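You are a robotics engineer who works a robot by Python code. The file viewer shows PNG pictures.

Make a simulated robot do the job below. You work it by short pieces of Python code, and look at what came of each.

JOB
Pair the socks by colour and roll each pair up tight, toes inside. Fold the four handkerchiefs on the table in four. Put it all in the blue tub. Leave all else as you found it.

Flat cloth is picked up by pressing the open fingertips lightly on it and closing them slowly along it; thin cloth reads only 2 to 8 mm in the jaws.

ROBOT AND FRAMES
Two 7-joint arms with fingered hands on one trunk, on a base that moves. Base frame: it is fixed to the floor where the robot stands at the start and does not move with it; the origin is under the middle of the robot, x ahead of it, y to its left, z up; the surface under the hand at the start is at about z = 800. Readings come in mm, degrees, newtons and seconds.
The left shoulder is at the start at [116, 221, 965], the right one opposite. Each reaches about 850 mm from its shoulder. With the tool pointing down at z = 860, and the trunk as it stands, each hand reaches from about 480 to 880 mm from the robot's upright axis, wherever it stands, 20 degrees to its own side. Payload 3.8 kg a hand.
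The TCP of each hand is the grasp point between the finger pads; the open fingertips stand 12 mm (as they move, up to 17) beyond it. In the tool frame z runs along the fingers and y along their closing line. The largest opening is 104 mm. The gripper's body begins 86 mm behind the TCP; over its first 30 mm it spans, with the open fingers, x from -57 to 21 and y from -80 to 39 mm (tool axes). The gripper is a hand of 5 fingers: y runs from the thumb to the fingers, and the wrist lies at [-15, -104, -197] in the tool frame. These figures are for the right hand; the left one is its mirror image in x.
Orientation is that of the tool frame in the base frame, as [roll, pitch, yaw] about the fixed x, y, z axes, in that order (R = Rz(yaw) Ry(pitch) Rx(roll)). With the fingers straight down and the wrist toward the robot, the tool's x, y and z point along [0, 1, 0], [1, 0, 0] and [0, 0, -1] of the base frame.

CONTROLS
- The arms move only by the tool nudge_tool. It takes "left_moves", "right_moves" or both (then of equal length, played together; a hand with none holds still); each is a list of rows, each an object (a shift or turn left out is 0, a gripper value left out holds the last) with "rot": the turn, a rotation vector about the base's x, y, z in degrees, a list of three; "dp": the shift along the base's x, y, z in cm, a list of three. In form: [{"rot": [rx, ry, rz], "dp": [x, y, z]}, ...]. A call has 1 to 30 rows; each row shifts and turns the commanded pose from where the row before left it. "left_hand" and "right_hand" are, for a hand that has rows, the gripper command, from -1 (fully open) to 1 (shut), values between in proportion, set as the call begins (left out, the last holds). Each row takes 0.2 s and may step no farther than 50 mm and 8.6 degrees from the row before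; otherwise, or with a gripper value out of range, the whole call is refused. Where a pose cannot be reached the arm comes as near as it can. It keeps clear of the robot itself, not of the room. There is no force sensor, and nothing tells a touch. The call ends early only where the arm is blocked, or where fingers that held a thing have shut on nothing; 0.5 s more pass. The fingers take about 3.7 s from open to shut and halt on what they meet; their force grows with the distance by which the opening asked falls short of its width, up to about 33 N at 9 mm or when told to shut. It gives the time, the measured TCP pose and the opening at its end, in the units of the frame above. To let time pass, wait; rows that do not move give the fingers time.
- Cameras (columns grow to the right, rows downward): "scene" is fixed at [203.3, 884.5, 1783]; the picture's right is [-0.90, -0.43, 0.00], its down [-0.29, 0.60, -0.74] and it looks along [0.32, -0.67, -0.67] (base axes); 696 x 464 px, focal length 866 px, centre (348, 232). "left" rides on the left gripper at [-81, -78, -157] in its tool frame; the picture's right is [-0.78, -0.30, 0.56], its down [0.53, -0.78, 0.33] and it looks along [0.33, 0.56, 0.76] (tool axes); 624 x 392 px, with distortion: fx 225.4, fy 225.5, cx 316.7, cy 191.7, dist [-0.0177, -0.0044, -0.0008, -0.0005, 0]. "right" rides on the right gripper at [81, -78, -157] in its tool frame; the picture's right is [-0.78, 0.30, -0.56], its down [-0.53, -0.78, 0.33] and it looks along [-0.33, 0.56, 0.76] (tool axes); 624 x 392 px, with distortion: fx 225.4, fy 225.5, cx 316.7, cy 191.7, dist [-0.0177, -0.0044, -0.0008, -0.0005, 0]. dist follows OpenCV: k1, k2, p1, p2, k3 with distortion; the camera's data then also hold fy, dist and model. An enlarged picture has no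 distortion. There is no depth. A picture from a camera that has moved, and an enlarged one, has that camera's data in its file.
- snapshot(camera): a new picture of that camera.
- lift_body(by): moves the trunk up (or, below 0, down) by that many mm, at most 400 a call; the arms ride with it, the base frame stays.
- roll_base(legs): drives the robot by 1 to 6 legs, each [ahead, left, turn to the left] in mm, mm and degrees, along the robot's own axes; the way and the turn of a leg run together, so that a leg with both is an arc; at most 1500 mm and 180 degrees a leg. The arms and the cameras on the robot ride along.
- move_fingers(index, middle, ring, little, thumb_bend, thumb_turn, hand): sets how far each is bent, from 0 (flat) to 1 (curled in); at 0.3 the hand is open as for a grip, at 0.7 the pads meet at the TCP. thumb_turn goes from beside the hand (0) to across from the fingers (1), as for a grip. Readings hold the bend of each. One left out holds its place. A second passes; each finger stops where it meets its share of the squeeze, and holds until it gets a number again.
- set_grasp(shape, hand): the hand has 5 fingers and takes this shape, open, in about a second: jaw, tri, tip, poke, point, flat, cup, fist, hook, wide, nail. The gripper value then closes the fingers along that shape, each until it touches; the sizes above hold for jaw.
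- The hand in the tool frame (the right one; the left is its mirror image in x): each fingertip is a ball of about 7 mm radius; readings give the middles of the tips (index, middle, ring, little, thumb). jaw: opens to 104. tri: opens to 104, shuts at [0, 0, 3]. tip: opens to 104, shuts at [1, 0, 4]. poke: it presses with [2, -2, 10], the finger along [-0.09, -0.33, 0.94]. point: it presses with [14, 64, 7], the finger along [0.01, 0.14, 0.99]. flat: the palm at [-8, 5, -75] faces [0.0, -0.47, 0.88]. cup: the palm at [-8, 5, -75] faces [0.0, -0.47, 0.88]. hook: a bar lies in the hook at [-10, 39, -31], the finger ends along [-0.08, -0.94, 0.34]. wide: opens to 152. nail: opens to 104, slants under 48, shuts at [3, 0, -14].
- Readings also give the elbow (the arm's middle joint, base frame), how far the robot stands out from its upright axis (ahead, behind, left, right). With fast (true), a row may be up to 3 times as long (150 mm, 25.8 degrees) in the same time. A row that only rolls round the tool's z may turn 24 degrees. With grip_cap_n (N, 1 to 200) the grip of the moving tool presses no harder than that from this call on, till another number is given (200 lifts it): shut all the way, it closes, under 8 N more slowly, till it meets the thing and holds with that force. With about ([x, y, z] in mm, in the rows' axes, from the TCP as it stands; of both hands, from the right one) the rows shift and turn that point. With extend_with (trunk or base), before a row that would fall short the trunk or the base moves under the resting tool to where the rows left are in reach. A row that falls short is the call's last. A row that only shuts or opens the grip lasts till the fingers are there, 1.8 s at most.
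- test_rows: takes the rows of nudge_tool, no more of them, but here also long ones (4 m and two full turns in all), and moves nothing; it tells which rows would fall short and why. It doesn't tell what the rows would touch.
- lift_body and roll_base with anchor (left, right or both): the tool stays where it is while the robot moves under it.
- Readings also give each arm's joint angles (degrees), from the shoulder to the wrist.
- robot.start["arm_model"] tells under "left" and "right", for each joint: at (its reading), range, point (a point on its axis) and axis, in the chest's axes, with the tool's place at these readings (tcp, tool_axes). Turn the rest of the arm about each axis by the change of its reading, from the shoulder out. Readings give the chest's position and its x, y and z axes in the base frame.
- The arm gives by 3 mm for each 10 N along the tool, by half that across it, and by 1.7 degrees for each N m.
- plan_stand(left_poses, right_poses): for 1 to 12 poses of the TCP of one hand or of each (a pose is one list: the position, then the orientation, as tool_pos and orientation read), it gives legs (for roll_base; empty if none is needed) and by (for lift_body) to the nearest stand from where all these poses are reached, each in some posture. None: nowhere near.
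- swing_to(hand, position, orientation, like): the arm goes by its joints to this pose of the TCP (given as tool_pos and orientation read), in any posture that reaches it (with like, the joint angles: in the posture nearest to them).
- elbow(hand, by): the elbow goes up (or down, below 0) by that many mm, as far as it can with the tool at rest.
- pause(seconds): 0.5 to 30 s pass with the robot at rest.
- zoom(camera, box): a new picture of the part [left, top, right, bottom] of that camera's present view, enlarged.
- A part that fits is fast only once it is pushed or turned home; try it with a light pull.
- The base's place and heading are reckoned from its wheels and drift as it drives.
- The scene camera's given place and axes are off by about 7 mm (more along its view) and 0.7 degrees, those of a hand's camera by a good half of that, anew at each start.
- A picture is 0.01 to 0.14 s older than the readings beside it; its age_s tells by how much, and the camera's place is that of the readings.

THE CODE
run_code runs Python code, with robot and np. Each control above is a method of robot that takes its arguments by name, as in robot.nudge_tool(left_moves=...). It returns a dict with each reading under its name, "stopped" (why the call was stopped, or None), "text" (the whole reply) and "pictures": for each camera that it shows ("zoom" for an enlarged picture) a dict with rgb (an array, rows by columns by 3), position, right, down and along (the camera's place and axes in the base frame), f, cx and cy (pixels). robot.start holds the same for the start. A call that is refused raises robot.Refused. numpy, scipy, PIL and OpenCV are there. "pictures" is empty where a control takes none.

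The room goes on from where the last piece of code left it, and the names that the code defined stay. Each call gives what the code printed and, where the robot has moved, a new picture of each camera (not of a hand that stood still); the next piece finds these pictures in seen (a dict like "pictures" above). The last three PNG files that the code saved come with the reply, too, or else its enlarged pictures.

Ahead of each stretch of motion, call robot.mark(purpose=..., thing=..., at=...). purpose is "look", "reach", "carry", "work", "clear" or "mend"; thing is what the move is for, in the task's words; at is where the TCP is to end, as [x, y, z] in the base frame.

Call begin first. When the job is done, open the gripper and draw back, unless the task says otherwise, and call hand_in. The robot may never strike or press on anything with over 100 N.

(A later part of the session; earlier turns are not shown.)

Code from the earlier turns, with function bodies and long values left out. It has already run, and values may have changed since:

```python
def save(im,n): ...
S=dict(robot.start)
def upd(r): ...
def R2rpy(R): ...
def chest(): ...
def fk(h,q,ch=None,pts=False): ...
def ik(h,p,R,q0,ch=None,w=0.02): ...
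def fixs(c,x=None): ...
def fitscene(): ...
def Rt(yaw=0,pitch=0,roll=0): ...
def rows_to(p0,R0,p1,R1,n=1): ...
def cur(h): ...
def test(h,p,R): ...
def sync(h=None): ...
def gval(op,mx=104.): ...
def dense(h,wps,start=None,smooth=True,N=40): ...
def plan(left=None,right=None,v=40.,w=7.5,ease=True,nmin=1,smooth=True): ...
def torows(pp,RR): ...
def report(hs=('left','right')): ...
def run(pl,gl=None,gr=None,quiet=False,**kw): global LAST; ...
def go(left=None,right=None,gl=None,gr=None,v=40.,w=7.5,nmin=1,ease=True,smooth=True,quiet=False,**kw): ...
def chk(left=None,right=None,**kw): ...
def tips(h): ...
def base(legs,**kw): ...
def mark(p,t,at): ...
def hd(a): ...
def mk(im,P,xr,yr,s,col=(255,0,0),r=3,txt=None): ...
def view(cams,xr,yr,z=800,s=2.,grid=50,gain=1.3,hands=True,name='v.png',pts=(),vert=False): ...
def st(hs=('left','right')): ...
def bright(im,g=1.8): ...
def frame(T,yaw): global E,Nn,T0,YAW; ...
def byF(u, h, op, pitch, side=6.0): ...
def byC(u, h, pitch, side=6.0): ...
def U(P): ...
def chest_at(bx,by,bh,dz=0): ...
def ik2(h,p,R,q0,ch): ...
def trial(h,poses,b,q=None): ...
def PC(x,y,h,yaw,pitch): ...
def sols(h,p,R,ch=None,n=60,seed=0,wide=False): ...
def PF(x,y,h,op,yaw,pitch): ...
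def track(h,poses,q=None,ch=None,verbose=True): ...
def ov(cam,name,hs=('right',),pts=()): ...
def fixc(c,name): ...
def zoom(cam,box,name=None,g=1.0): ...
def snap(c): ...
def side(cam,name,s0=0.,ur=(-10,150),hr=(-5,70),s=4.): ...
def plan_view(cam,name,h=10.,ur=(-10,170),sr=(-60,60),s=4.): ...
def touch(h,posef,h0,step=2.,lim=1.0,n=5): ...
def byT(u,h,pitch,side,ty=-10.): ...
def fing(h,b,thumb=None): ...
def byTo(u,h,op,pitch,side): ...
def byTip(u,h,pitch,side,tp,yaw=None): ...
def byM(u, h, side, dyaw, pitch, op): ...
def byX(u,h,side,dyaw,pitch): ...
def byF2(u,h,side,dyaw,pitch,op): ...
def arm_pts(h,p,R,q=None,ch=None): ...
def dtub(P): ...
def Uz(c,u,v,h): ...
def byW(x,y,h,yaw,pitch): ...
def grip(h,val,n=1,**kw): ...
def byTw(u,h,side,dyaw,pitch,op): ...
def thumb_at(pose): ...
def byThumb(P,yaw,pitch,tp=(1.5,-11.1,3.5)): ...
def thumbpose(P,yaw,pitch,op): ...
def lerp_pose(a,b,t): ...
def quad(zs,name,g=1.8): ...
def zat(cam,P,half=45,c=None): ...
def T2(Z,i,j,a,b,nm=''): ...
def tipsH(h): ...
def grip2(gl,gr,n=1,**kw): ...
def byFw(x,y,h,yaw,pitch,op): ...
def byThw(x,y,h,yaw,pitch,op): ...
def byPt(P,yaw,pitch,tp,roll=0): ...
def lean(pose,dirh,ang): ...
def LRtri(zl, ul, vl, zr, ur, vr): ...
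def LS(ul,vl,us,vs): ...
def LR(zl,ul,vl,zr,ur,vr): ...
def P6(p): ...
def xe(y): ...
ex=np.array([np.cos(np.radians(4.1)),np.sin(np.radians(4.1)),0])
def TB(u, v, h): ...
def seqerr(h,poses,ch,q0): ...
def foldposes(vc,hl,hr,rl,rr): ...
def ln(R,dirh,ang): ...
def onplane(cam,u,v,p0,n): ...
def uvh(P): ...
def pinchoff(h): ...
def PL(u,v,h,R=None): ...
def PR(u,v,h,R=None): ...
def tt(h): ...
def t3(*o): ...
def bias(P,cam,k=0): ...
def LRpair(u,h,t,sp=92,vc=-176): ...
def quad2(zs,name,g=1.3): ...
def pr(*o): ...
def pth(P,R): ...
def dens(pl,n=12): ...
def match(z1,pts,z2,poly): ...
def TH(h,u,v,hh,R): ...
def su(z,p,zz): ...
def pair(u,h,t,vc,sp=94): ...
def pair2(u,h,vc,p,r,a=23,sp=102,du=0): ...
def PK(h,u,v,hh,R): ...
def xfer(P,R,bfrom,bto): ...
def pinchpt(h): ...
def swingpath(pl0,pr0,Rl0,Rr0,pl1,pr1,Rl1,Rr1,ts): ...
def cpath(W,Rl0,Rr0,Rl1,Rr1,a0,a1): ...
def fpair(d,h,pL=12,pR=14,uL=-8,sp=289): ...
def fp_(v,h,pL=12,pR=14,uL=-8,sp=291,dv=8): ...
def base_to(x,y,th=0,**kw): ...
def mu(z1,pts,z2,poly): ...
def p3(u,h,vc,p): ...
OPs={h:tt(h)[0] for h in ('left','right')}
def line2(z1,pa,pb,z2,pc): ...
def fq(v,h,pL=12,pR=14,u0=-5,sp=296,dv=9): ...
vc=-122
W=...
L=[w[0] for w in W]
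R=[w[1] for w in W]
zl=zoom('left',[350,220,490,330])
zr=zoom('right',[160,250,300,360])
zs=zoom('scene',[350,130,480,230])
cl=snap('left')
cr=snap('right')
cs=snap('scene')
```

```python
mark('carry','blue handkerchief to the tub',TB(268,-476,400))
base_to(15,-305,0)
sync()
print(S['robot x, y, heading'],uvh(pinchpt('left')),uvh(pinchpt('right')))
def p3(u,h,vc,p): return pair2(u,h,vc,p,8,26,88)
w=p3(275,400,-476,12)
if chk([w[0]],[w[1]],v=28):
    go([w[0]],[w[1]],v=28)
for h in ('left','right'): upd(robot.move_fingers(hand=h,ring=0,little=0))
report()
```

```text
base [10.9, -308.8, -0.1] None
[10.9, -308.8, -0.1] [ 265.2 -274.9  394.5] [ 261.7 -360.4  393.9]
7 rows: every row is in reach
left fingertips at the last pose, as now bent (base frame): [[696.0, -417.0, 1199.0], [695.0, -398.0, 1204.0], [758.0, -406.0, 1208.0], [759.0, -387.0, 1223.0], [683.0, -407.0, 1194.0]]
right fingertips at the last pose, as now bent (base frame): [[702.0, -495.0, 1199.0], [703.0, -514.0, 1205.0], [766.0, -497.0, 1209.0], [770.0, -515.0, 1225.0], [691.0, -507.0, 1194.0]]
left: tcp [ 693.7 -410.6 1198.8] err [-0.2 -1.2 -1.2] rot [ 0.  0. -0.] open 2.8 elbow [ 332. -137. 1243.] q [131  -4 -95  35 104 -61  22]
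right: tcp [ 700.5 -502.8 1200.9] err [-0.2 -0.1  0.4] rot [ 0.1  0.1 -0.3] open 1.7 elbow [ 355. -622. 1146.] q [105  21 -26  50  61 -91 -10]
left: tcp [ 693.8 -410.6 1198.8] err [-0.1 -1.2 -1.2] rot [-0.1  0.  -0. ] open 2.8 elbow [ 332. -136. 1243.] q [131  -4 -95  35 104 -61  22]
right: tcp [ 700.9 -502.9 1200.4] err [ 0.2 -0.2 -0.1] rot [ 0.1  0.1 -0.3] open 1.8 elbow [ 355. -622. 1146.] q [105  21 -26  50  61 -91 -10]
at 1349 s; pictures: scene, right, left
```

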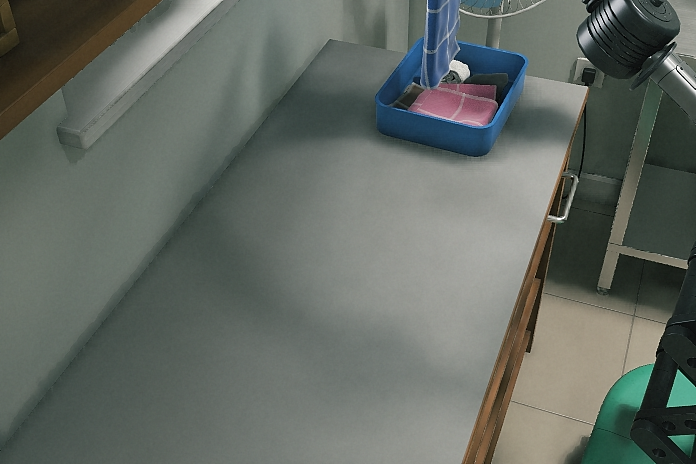

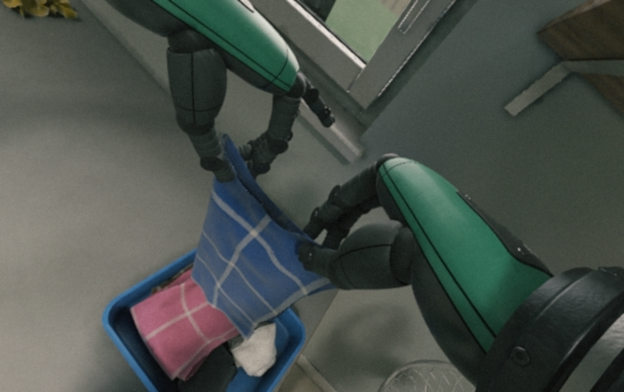

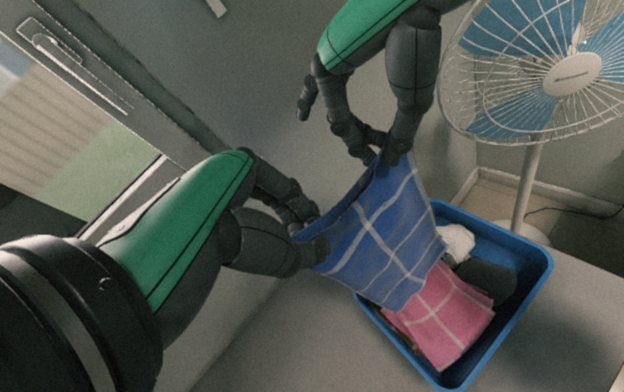

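```python
zl=zoom('left',[335,185,565,392]); zr=zoom('right',[90,235,320,392])
save(bright(zl['rgb'],1.7),'a.png'); save(bright(zr['rgb'],1.7),'b.png'); print(zl['rgb'].shape,zr['rgb'].shape)
cl=snap('left'); cr=snap('right')
print('left cam rim', [su(cl,p,865) for p in [(355,297),(432,381),(470,384),(549,272),(540,247),(436,200)]])
print('right cam rim', [su(cr,p,865) for p in [(194,252),(110,303),(104,325),(150,390),(305,338),(290,306)]])
print('pink', [su(cl,p,832) for p in [(382,310),(440,371),(495,313),(441,260)]],[su(cr,p,832) for p in [(131,308),(175,380),(240,333),(190,270)]])
print('bottom',[su(cl,p,797+95) for p in [(397,314),(447,245)]],[su(cr,p,797+95) for p in [(192,275),(247,340)]])
```

```text
(388, 624, 3) (388, 624, 3)
left cam rim [array([ 366., -381.,   68.]), array([ 187., -380.,   68.]), array([ 151., -417.,   68.]), array([ 152., -627.,   68.]), array([ 178., -659.,   68.]), array([ 366., -658.,   68.])]
right cam rim [array([ 302., -389.,   68.]), array([ 162., -386.,   68.]), array([ 143., -409.,   68.]), array([ 141., -526.,   68.]), array([ 359., -667.,   68.]), array([ 379., -602.,   68.])]
pink [array([ 320., -400.,   35.]), array([ 189., -397.,   35.]), array([ 178., -530.,   35.]), array([ 292., -556.,   35.])] [array([ 180., -404.,   35.]), array([ 169., -542.,   35.]), array([ 283., -567.,   35.]), array([ 285., -408.,   35.])]
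bottom [array([ 277., -418.,   95.]), array([ 284., -572.,   95.])] [array([ 268., -429.,   95.]), array([ 270., -578.,   95.])]
at 1349 s; pictures: a.png, b.png
```

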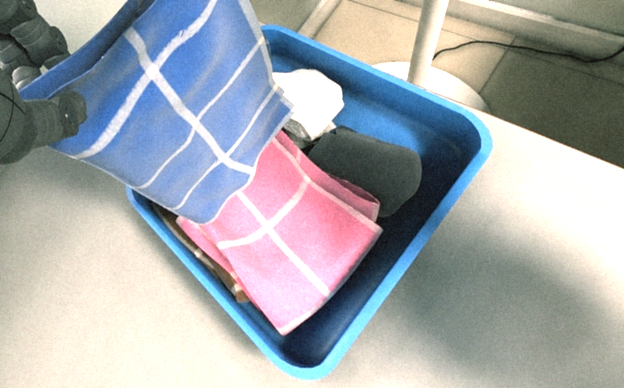

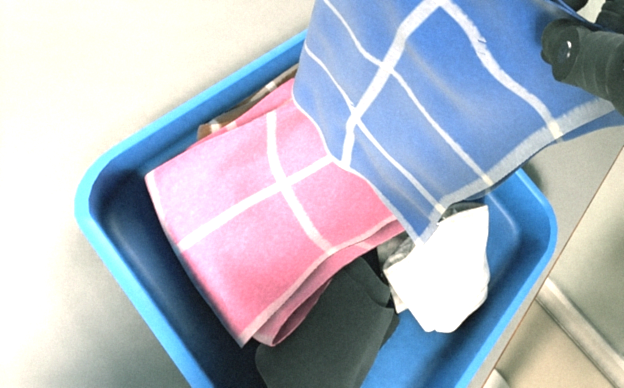

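```python
vc=-462
W=[p3(u,h,vc,12) for u,h in [(296,374),(322,346),(329,330),(313,319),(261,299),(207,257),(165,211)]]
L=[w[0] for w in W]; R=[w[1] for w in W]
if chk(L,R,v=22):
    mark('work','blue handkerchief, second fold in the tub',L[-1][0])
    go(L,R,v=22)
zl=zat('left',TB(260,-480,60),120); zr=zat('right',TB(260,-480,60),120); zs=zat('scene',TB(260,-480,90),90)
quad([zl,zr,zs],'a.png',1.5)
```

```text
15 rows: every row is in reach
left fingertips at the last pose, as now bent (base frame): [[585.0, -411.0, 1010.0], [584.0, -392.0, 1015.0], [680.0, -404.0, 1050.0], [657.0, -377.0, 1041.0], [572.0, -401.0, 1004.0]]
right fingertips at the last pose, as now bent (base frame): [[591.0, -489.0, 1010.0], [592.0, -508.0, 1015.0], [681.0, -483.0, 1042.0], [664.0, -513.0, 1039.0], [580.0, -500.0, 1006.0]]
left: tcp [ 582.8 -404.2 1010.2] err [-0.4 -0.9 -0.8] rot [-0.   0.1 -0. ] open 2.6 elbow [ 334.  -14. 1227.] q [ 129   20 -109   98   72  -46   72]
right: tcp [ 590.4 -496.1 1010.6] err [ 0.4  0.4 -0.9] rot [ 0.3  0.1 -0.3] open 1.7 elbow [ 262. -713.  964.] q [ 57  41 -16 106  66 -84   6]
624 388
at 1353 s; pictures: scene, right, left, a.png
```

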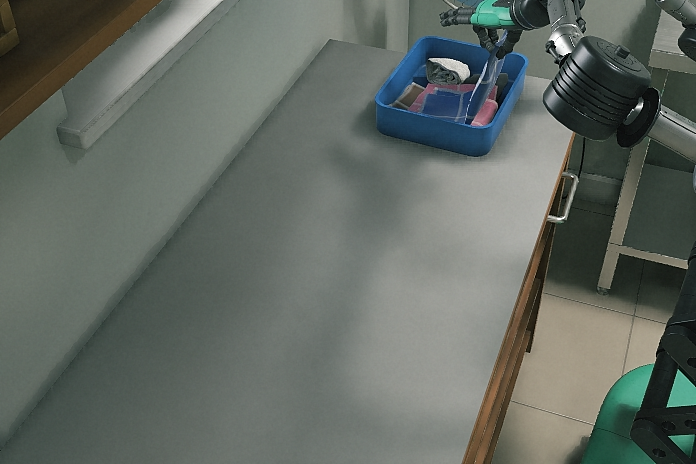

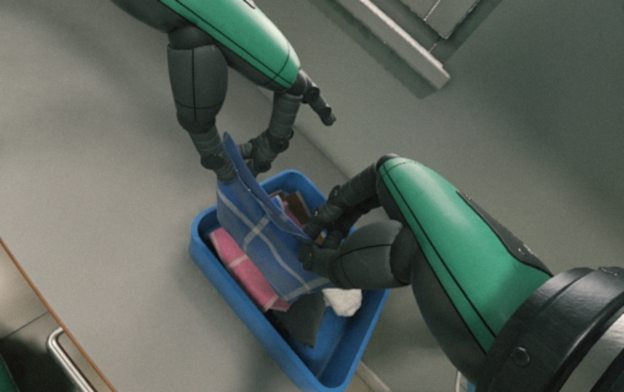

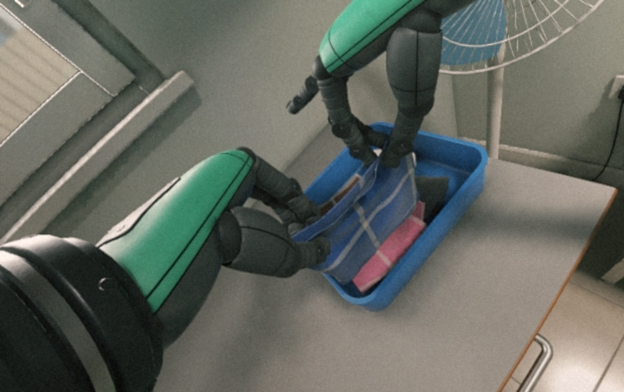

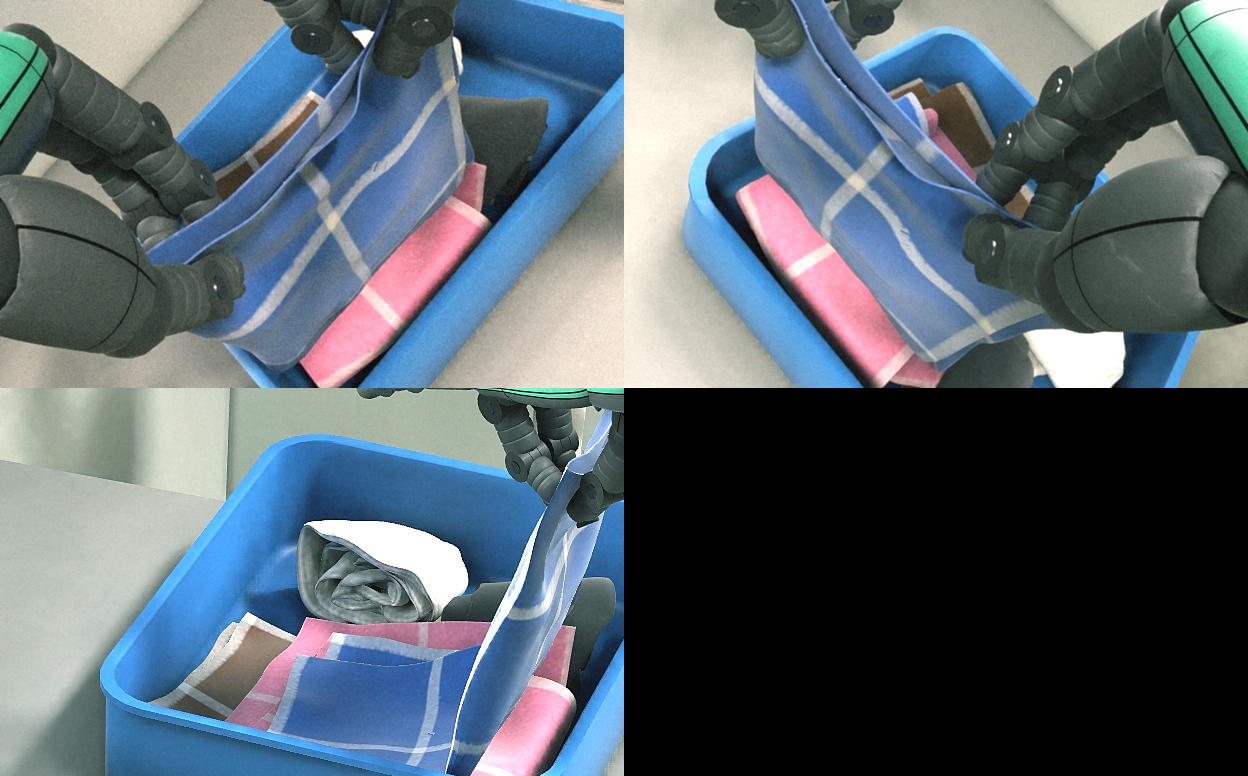

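```python
print([su(zr,(287,97),797+h) for h in (30,40,50)])
for hh in (35,45):
    print('scene blue',[su(zs,p,797+hh) for p in [(270,343),(300,268),(331,246),(455,360),(483,258)]])
    print('scene pink',[su(zs,p,797+hh) for p in [(225,333),(308,229),(575,240),(545,289),(575,320)]])
print('scene rim',[su(zs,p,865) for p in [(100,290),(135,325),(440,385),(310,46),(250,90)]])
print(t3((zr,287,97),(zs,270,343)))
print('line',[su(zl,p,797+42) for p in [(300,362),(470,160),(490,225),(318,385)]],[su(zr,p,797+42) for p in [(140,172),(310,362),(112,197),(250,385)]])
```

```text
[array([ 321., -410.,   30.]), array([ 313., -412.,   40.]), array([ 305., -415.,   50.])]
scene blue [array([ 290., -456.,   35.]), array([ 297., -526.,   35.]), array([ 288., -551.,   35.]), array([ 200., -475.,   35.]), array([ 212., -568.,   35.])]
scene pink [array([ 314., -456.,   35.]), array([ 305., -562.,   35.]), array([ 172., -602.,   35.]), array([ 175., -552.,   35.]), array([ 153., -530.,   35.])]
scene blue [array([ 286., -442.,   45.]), array([ 293., -511.,   45.]), array([ 284., -536.,   45.]), array([ 197., -460.,   45.]), array([ 209., -553.,   45.])]
scene pink [array([ 309., -442.,   45.]), array([ 300., -547.,   45.]), array([ 169., -586.,   45.]), array([ 172., -537.,   45.]), array([ 151., -515.,   45.])]
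scene rim [array([ 369., -423.,   68.]), array([ 342., -400.,   68.]), array([ 190., -405.,   68.]), array([ 346., -687.,   68.]), array([ 361., -631.,   68.])]
(array([ 283.8, -419.1,   65.6]), np.float64(6.3))
line [array([ 201., -399.,   42.]), array([ 201., -556.,   42.]), array([ 168., -526.,   42.]), array([ 185., -397.,   42.])] [array([ 192., -404.,   42.]), array([ 195., -550.,   42.]), array([ 171., -408.,   42.]), array([ 163., -534.,   42.])]
at 1353 s; pictures: none, as the robot has not moved
```

```python
W=[p3(u,h,vc,p) for u,h,p in [(146,177,13),(182,163,15),(228,138,17),(258,103,19),(274,72,20)]]
L=[w[0] for w in W]; R=[w[1] for w in W]
if chk(L,R,v=20):
    mark('work','blue handkerchief, second fold in the tub',L[-1][0])
    go(L,R,v=20)
for h in ('left','right'): print(h, [uvh(p).tolist() for p in tips(h)])
zl=zat('left',TB(260,-480,50),130); zr=zat('right',TB(260,-480,50),130); zs=zat('scene',TB(260,-480,70),80)
quad([zl,zr,zs],'a.png',1.5)
```

```text
12 rows: every row is in reach
left fingertips at the last pose, as now bent (base frame): [[694.0, -403.0, 872.0], [692.0, -384.0, 876.0], [783.0, -394.0, 923.0], [769.0, -365.0, 924.0], [681.0, -393.0, 864.0]]
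right fingertips at the last pose, as now bent (base frame): [[699.0, -481.0, 872.0], [700.0, -500.0, 876.0], [789.0, -477.0, 924.0], [770.0, -507.0, 909.0], [689.0, -492.0, 865.0]]
left: tcp [ 690.7 -395.8  871.9] err [-0.8 -0.5 -0.3] rot [ 0.1  0.2 -0.2] open 2.5 elbow [ 368.  -47. 1130.] q [ 109   13 -116   76   45  -28   82]
right: tcp [ 697.8 -488.8  871.9] err [-0.5  0.2 -0.9] rot [ 0.3  0.1 -0.1] open 1.7 elbow [ 267. -666.  922.] q [ 51  30 -20  81  62 -58 -17]
left [[278.6, -423.3, 74.4], [277.9, -403.9, 78.5], [368.2, -420.6, 125.8], [357.0, -390.9, 126.9], [267.6, -412.7, 67.1]]
right [[279.0, -500.4, 74.5], [277.9, -519.7, 78.6], [368.7, -503.0, 126.5], [357.5, -534.6, 128.1], [267.6, -510.5, 67.9]]
624 388
at 1356 s; pictures: scene, right, left, a.png
```

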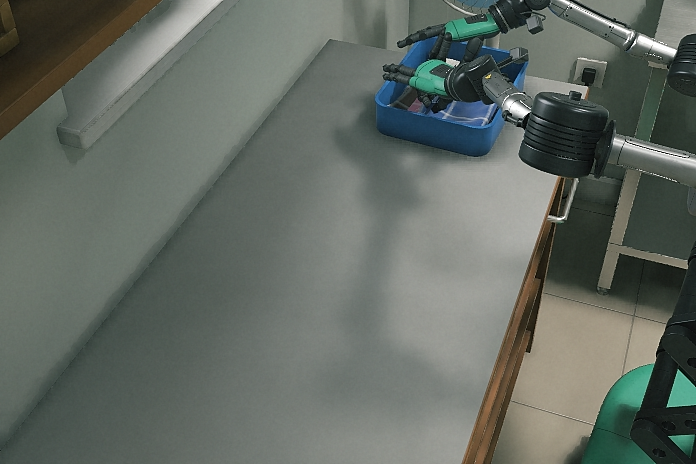

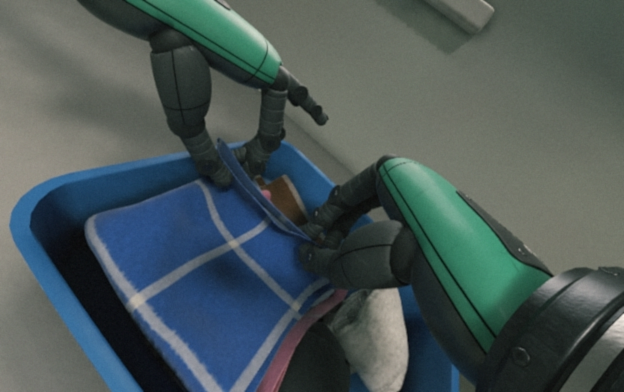

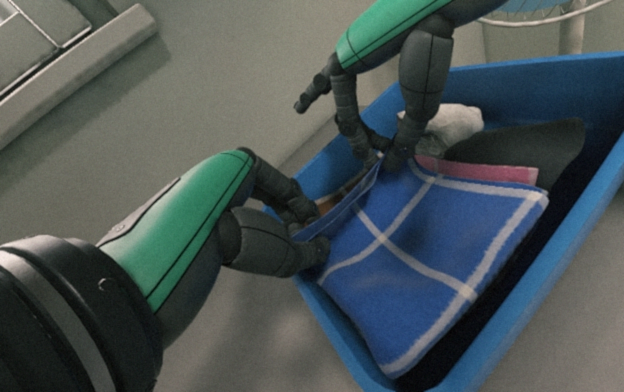

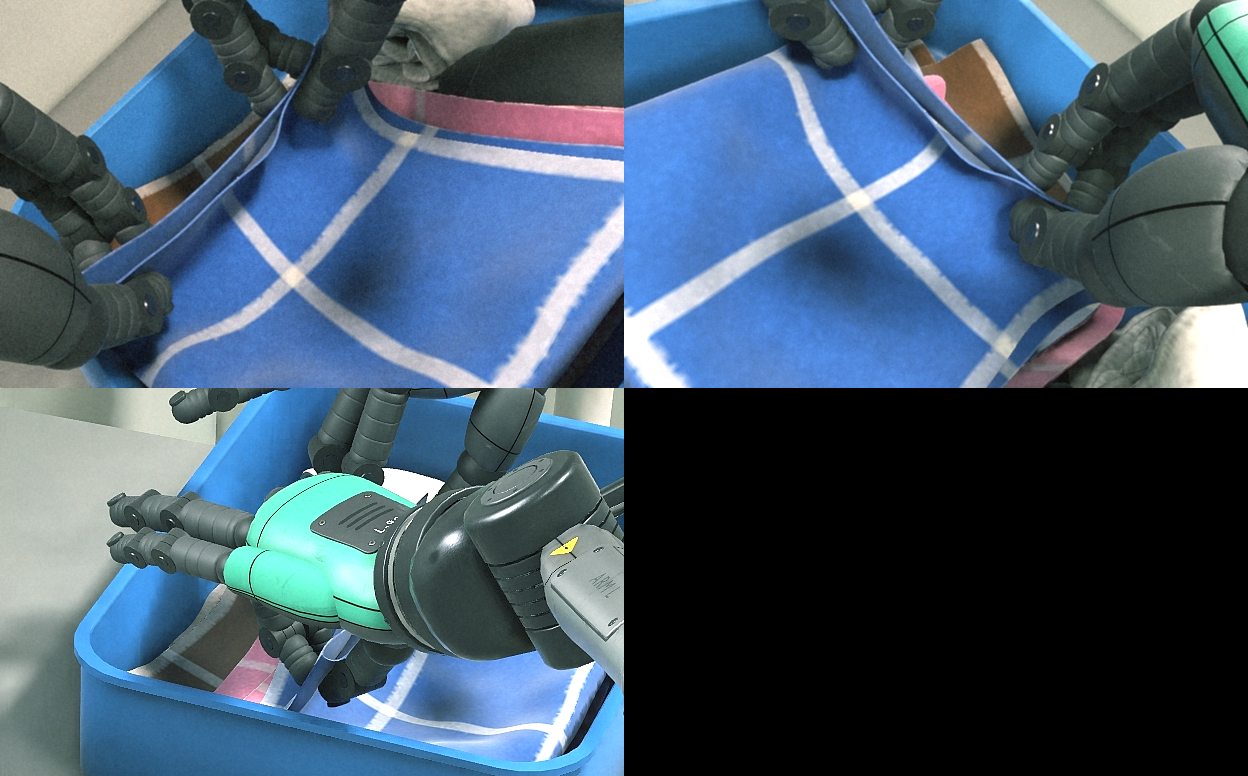

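```python
cl=snap('left'); cr=snap('right')
print(t3((zl,293,275),(zr,235,202)), t3((cl,469,292),(cr,134,302)), t3((zl,410,141),(zr,380,347)))
print([su(zs,p,797+42) for p in [(272,310),(283,275)]], [su(zs,p,797+55) for p in [(376,335),(545,365)]])
```

```text
(array([ 255. , -457.6,   22.7]), np.float64(4.2)) (array([ 173.3, -456.7,   34.5]), np.float64(4.3)) (array([ 260.6, -537.7,   18.6]), np.float64(3.2))
[array([ 286., -451.,   42.]), array([ 290., -479.,   42.])] [array([ 232., -431.,   55.]), array([ 158., -435.,   55.])]
at 1356 s; pictures: none, as the robot has not moved
```

```python
mark('clear','blue handkerchief',TB(255,-462,170))
for h in ('right','left'): upd(robot.move_fingers(hand=h,index=.25,middle=.25))
upd(robot.pause(seconds=.8))
zl=zat('left',TB(290,-480,50),100); zr=zat('right',TB(290,-480,50),100); zs=zat('scene',TB(260,-480,70),80)
quad([zl,zr,zs],'a.png',1.5)
```

```text
624 388
at 1359 s; pictures: scene, right, left, a.png
```

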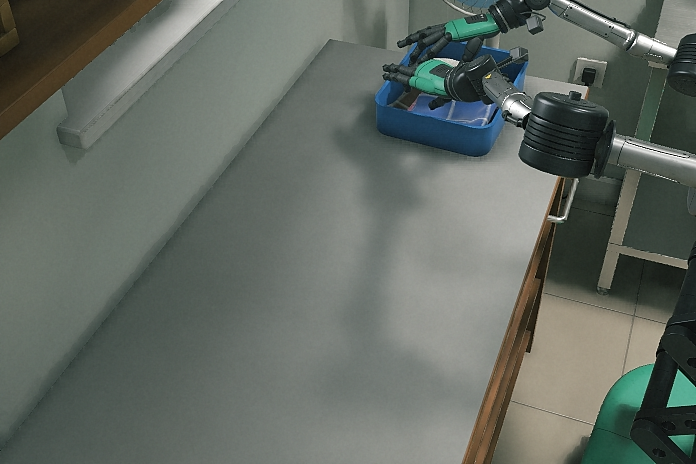

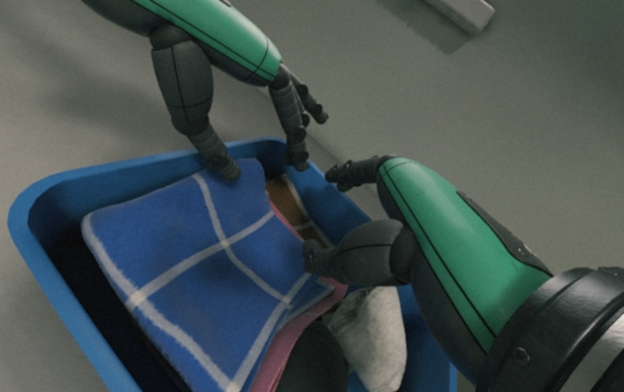

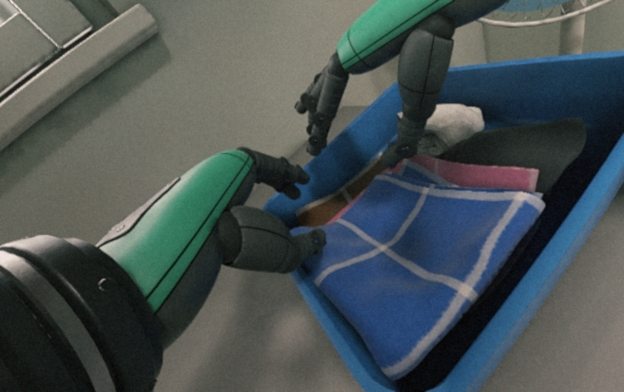

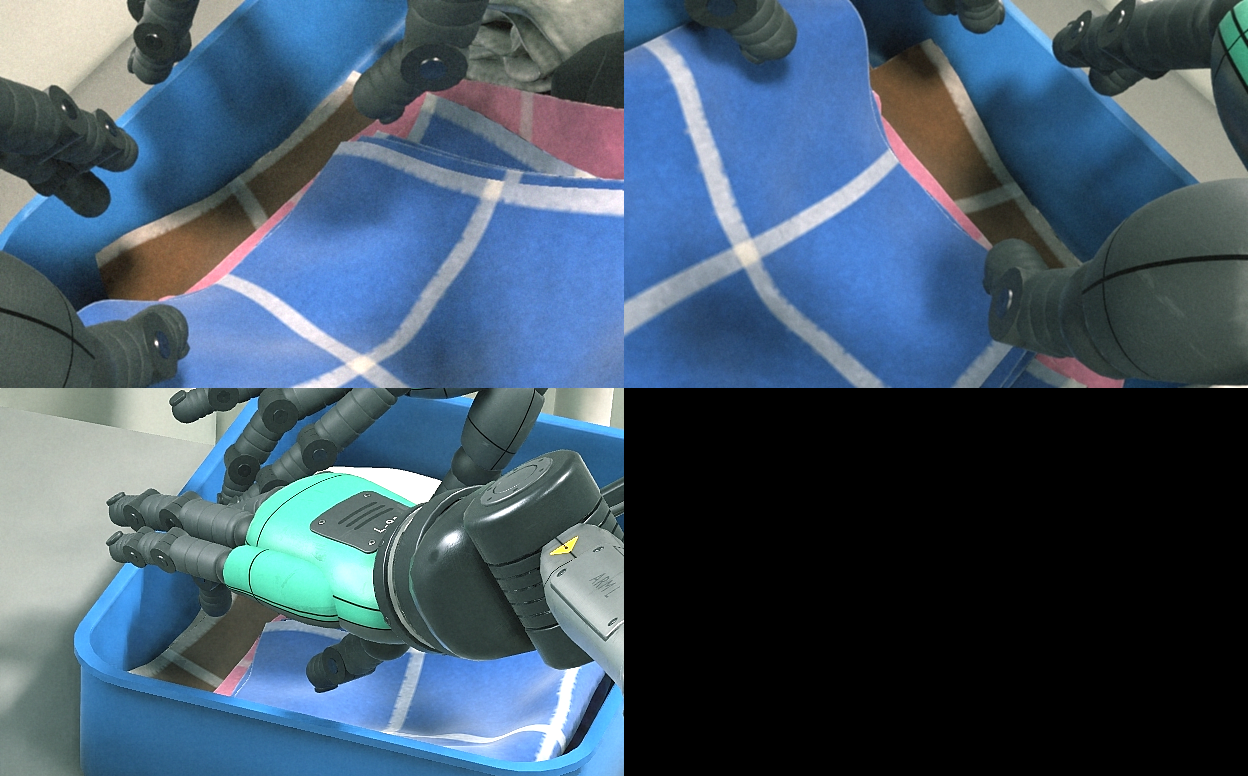

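```python
print(xe(600),ex, OPs, S['chest'] if 'chest' in S else [k for k in S])
RLp=Rt(-14,32,0); RRp=Rt(20,30,0)
BY=(-85,590,2)
b0=tuple(S['robot x, y, heading'])
hl=PK('left',300,690,175,RLp); hr=PK('right',305,505,175,RRp)
hl0=xfer(*hl,BY,b0); hr0=xfer(*hr,BY,b0)
print(uvh(hl0[0]),uvh(hr0[0]))
w=p3(268,135,vc,22)
L=[w[0],hl0]; R=[w[1],hr0]
ok=chk(L,R,v=36)
```

```text
341.976 [0.99744078 0.07149744 0.        ] {'left': array([-2.6, -2. ,  2.2]), 'right': array([2.4, 0.2, 2.7])} ['stopped', 'text', 'time_s', 'left_tool_pos', 'left_orientation', 'left_opening', 'left_shape', 'left_bend', 'left_fingertips', 'left_joint angles', 'left_elbow', 'right_tool_pos', 'right_orientation', 'right_opening', 'right_shape', 'right_bend', 'right_fingertips', 'right_joint angles', 'right_elbow', 'trunk travel left (down, up)', 'robot x, y, heading', 'stands out', 'chest position', 'chest axes', 'pictures', 'arm_model', "left joints allow a turn about the tool's z of", "right joints allow a turn about the tool's z of"]
[ 334.6 -235.3  177.9] [ 330.5 -425.3  177.2]
10 rows: every row is in reach
left fingertips at the last pose, as now bent (base frame): [[783.0, -231.0, 1004.0], [787.0, -215.0, 998.0], [811.0, -199.0, 1047.0], [793.0, -173.0, 1045.0], [732.0, -211.0, 970.0]]
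right fingertips at the last pose, as now bent (base frame): [[797.0, -378.0, 1007.0], [805.0, -394.0, 1005.0], [824.0, -410.0, 1044.0], [806.0, -438.0, 1044.0], [739.0, -403.0, 968.0]]
at 1359 s; pictures: scene
```

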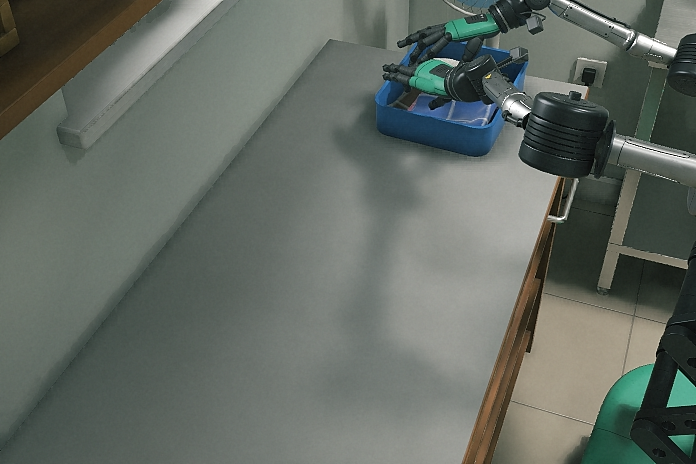

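```python
mark('clear','blue handkerchief',hl0[0])
go(L,R,v=36)
zs=zat('scene',TB(260,-490,50),80); save(bright(zs['rgb'],1.2),'a.png')
zl=zat('left',TB(240,-490,50),80); zr=zat('right',TB(240,-490,50),120)
quad([zl,zr],'b.png',1.5)
```

```text
left: tcp [ 735.6 -211.4  975.8] err [-0.2 -0.   0.9] rot [-0.2 -0.2  0. ] open 56.8 elbow [ 317.   72. 1166.] q [ 120   38 -117   91   30  -30   85]
right: tcp [ 745.4 -401.2  973.7] err [-0.   0.4 -0.5] rot [ 0.3 -0.  -0. ] open 59.3 elbow [ 311. -607.  938.] q [ 61  18 -28  86  26 -56  13]
624 388
at 1362 s; pictures: scene, right, left, a.png, b.png
```

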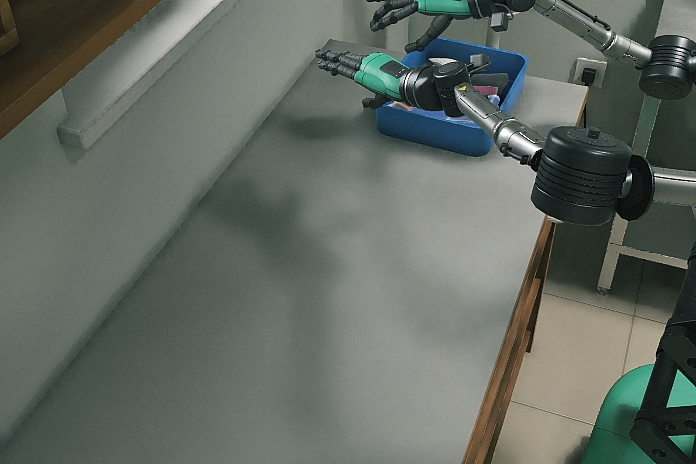

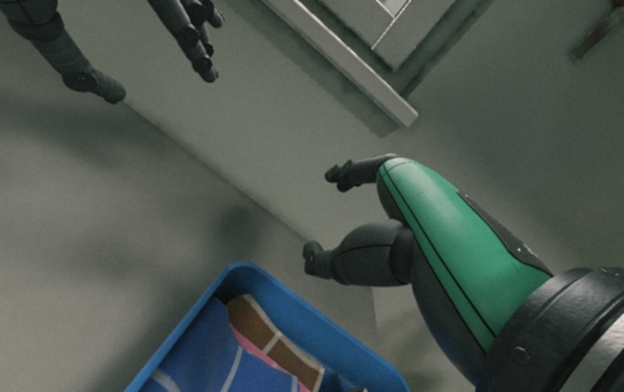

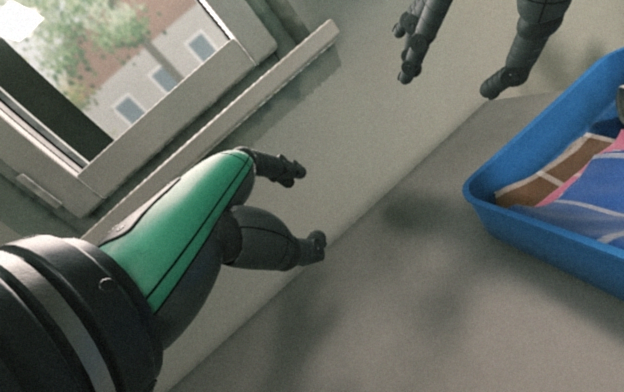

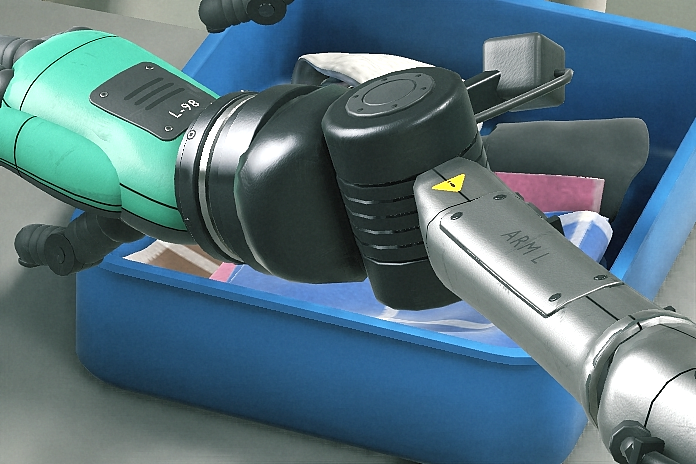

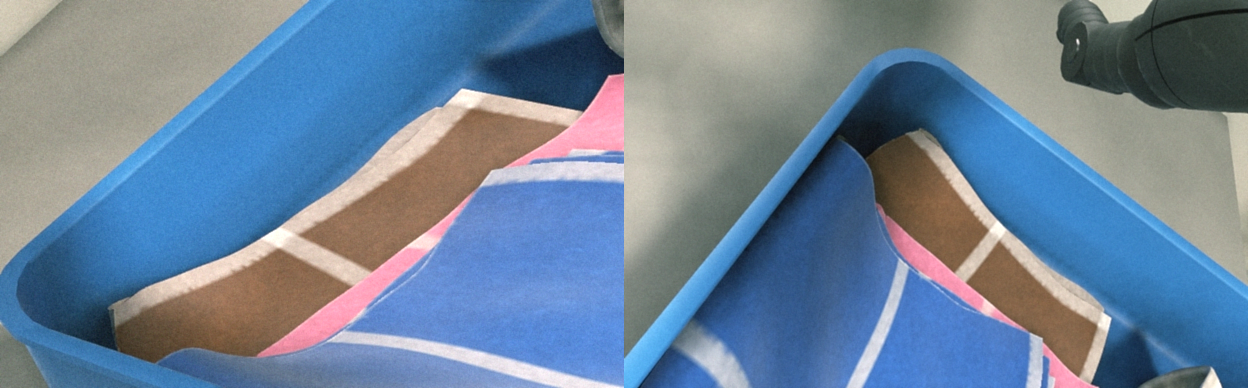

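```python
mark('reach','yellow handkerchief',hl[0])
base_to(*BY)
sync()
for h in ('left','right'): upd(robot.set_grasp(shape='poke',hand=h))
report()
for h in ('left','right'): print(h, [uvh(p).tolist() for p in tips(h)])
zs=zat('scene',TB(260,-490,50),80); save(bright(zs['rgb'],1.2),'a.png')
```

```text
base [-83.1, 606.1, 1.8] None
left: tcp [637.8 723.3 974.6] err [ 0.  -0.8 -0.2] rot [ 0.1  0.1 -0.1] open 0.0 elbow [ 212.  995. 1166.] q [ 120   38 -117   91   30  -30   85]
right: tcp [652.8 533.3 973.5] err [-0.1 -1.  -0.3] rot [-0.  -0.  -0.1] open 0.0 elbow [225. 316. 937.] q [ 61  18 -28  86  26 -56  13]
left [[304.9, 698.8, 174.9], [279.7, 719.2, 214.8], [279.1, 736.3, 220.2], [279.0, 749.3, 224.9], [278.6, 704.2, 209.5]]
right [[312.8, 514.8, 175.9], [283.1, 496.3, 213.7], [282.1, 479.4, 215.2], [282.3, 465.2, 220.1], [285.0, 517.0, 209.1]]
at 1371 s; pictures: scene, right, left, a.png
```

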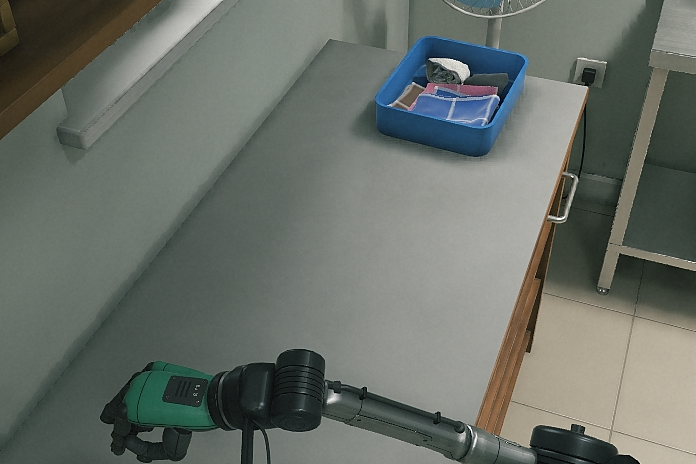

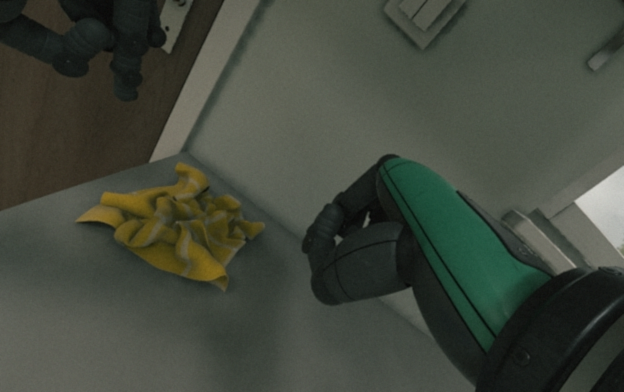

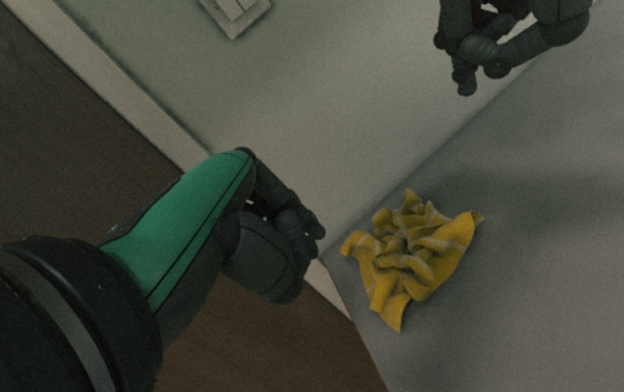

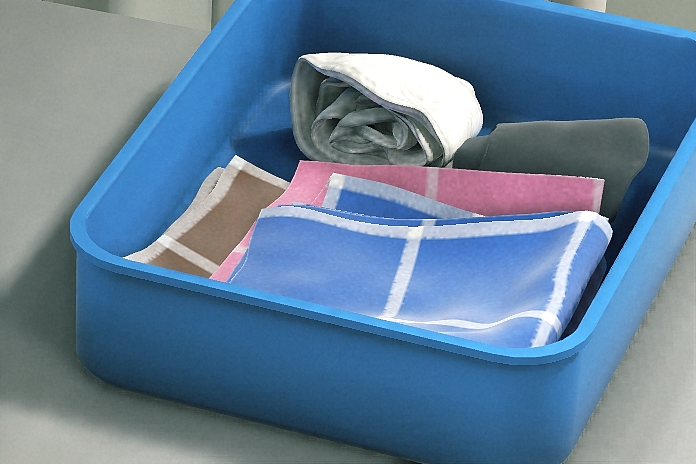

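```python
yl=zoom('left',[300,180,540,340]); yr=zoom('right',[55,150,295,305])
save(bright(yl['rgb'],1.6),'a.png'); save(bright(yr['rgb'],1.6),'b.png')
yl1=zoom('left',[350,275,450,340]); yl2=zoom('left',[425,190,515,250]); yr1=zoom('right',[62,180,162,245]); yr2=zoom('right',[170,240,260,300])
quad([yl1,yl2,yr1,yr2],'c.png',1.6)
```

```text
624 388
at 1371 s; pictures: a.png, b.png, c.png
```

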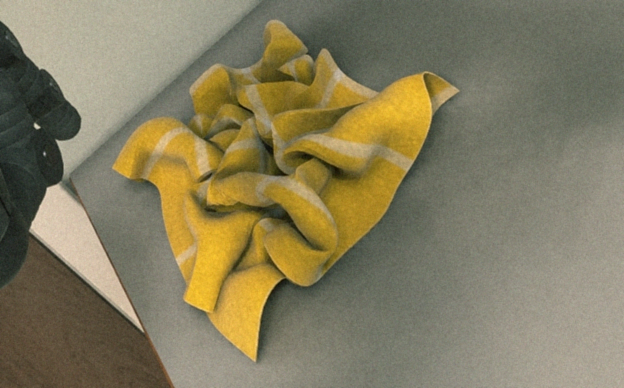

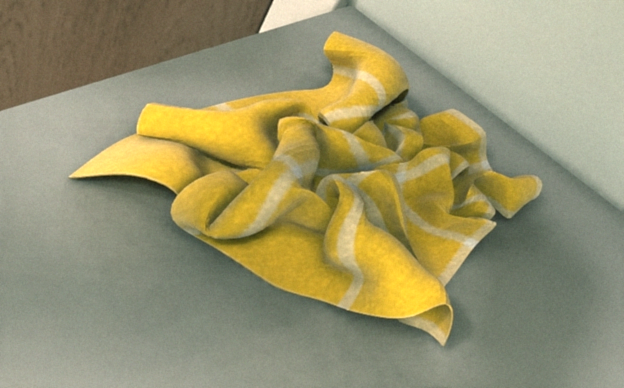

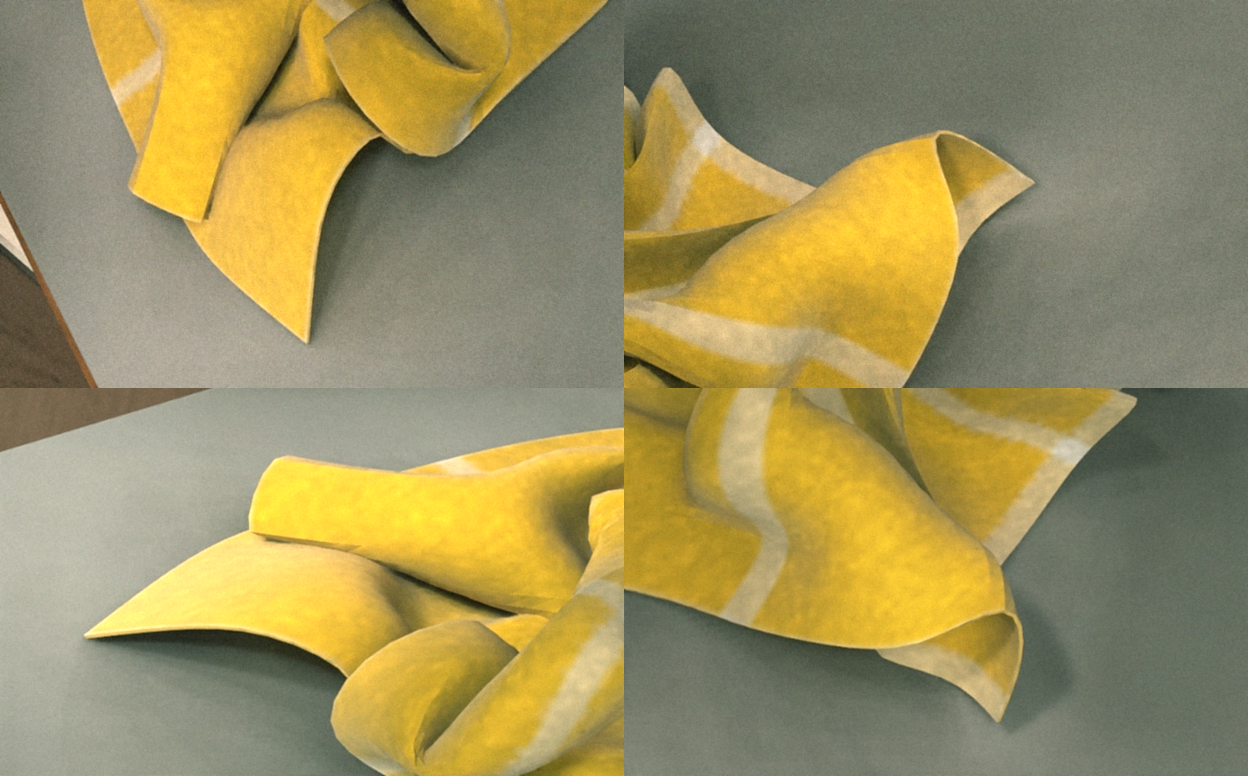

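```python
print('L corner',t3((yl1,307,342),(yr1,85,249)))
print('L edge in',mu(yl1,[(314,280),(322,215),(345,165),(378,137)],yr1,[(85,249),(150,243),(220,240),(280,255),(345,288)]))
print('L side',mu(yl1,[(260,305),(215,262),(190,225)],yr1,[(85,249),(150,195),(200,162),(250,143)]))
print('L tube',t3((yl1,203,221),(yr1,251,143)),t3((yl1,130,191),(yr1,280,70)))
print('R corner',t3((yl2,410,182),(yr2,376,333)))
print('R apex',t3((yl2,316,133),(yr2,386,225)))
print('R near edge',mu(yl2,[(322,175),(333,225),(325,285),(305,340),(282,385)],yr2,[(386,225),(340,240),(290,258),(240,260),(170,250),(100,230),(0,205)]))
print('R under edge',[su(yr2,p,798) for p in [(376,333),(345,305),(300,282),(255,265)]],[su(yl2,p,798) for p in [(410,182),(370,210),(335,255)]])
print('R side pt',t3((yl2,42,68),(yr2,512,12)), [su(yr2,p,798) for p in [(380,178),(440,90)]],[su(yl2,p,798) for p in [(190,188),(130,165)]])
print('far',t3((yl,112,168),(yr,332,32)),t3((yl,270,20),(yr,538,178)), 'stripe',t3((yl,410,165),(yr,345,308)))
print('table end',[su(yl,p,795) for p in [(70,178),(145,330),(175,388)]],[su(yr,p,795) for p in [(0,110),(260,32),(350,8)]])
```

```text
L corner (array([313.2, 716.6,  -9.8]), np.float64(4.2))
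L edge in [([349.0, 714.0, -42.0], 0.0), ([334.0, 699.0, -11.0], 3.3), ([317.0, 686.0, 16.0], 4.4), ([305.0, 677.0, 34.0], 3.6)]
L side [([331.0, 722.0, -10.0], 0.1), ([349.0, 727.0, -16.0], 0.4), ([348.0, 724.0, -7.0], 4.6)]
L tube (array([343.2, 720.7,  -1.7]), np.float64(3.8)) (array([354.5, 730.1,   6.2]), np.float64(4.0))
R corner (array([358.1, 532.9, -10.5]), np.float64(3.1))
R apex (array([355.2, 546.7,  20.5]), np.float64(2.9))
R near edge [([366.0, 546.0, 2.0], 0.1), ([361.0, 551.0, -5.0], 0.1), ([369.0, 556.0, -26.0], 0.1), ([378.0, 562.0, -47.0], 0.0), ([390.0, 567.0, -69.0], 0.1)]
R under edge [array([346., 533.,   1.]), array([347., 542.,   1.]), array([345., 552.,   1.]), array([342., 561.,   1.])] [array([353., 538.,   1.]), array([354., 548.,   1.]), array([351., 560.,   1.])]
R side pt (array([434. , 555.5,  10.8]), np.float64(2.8)) [array([376., 553.,   1.]), array([405., 556.,   1.])] [array([388., 562.,   1.]), array([404., 563.,   1.])]
far (array([458.1, 723. ,  31.5]), np.float64(4.1)) (array([500.1, 553.8,  11.8]), np.float64(2.6)) stripe (array([340.1, 586.6,  -7.9]), np.float64(3.6))
table end [array([542., 771.,  -2.]), array([368., 763.,  -2.]), array([329., 760.,  -2.])] [array([310., 753.,  -2.]), array([446., 759.,  -2.]), array([531., 759.,  -2.])]
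at 1371 s; pictures: none, as the robot has not moved
```

```python
print('L corner',su(yl1,(307,342),796),su(yr1,(85,249),796))
print('edge R cam',[su(yr,p,798) for p in [(345,308),(280,290),(230,255),(190,232)]])
print('edge L cam',[su(yl,p,798) for p in [(410,167),(380,215),(345,255),(320,280)]])
L=[PK('left',318,706,70,RLp),PK('left',328,706,34,RLp)]
R=[PK('right',325,580,80,RRp),PK('right',345,603,38,RRp)]
if chk(L,R,v=30):
    mark('reach','yellow handkerchief, near edge',L[-1][0])
    go(L,R,v=30)
for h in ('left','right'): print(h, [uvh(p).tolist() for p in tips(h)])
zl=zat('left',TB(335,700,10),70); zr=zat('right',TB(350,590,10),70); zl2=zat('left',TB(350,590,10),70); zr2=zat('right',TB(335,700,10),70)
quad([zl,zr,zl2,zr2],'a.png',1.6)
```

```text
L corner [312. 716.  -1.] [303. 710.  -1.]
edge R cam [array([330., 585.,   1.]), array([318., 612.,   1.]), array([317., 640.,   1.]), array([315., 660.,   1.])]
edge L cam [array([337., 590.,   1.]), array([327., 620.,   1.]), array([323., 648.,   1.]), array([321., 666.,   1.])]
7 rows: every row is in reach
left fingertips at the last pose, as now bent (base frame): [[663.0, 728.0, 831.0], [637.0, 747.0, 872.0], [635.0, 764.0, 877.0], [634.0, 777.0, 882.0], [637.0, 732.0, 867.0]]
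right fingertips at the last pose, as now bent (base frame): [[692.0, 628.0, 837.0], [664.0, 607.0, 875.0], [665.0, 590.0, 876.0], [665.0, 577.0, 882.0], [664.0, 628.0, 871.0]]
left: tcp [662.9 731.1 833.9] err [ 0.3 -0.7 -0. ] rot [ 0.1  0.1 -0.1] open 0.0 elbow [ 233.  973. 1069.] q [  96   33 -109   76    4  -26   97]
right: tcp [685.  623.8 837.5] err [-0.3 -1.1  0.3] rot [ 0.  -0.   0.1] open 0.0 elbow [230. 377. 930.] q [ 61   7 -42  62  13 -34  25]
left [[330.5, 704.8, 34.1], [305.2, 724.9, 74.2], [304.6, 742.0, 79.7], [304.4, 755.0, 84.4], [304.3, 709.9, 68.9]]
right [[342.0, 602.0, 37.7], [320.8, 584.5, 78.9], [318.3, 565.8, 83.8], [318.4, 553.4, 88.9], [320.0, 598.7, 75.1]]
624 388
at 1373 s; pictures: scene, right, left, a.png
```

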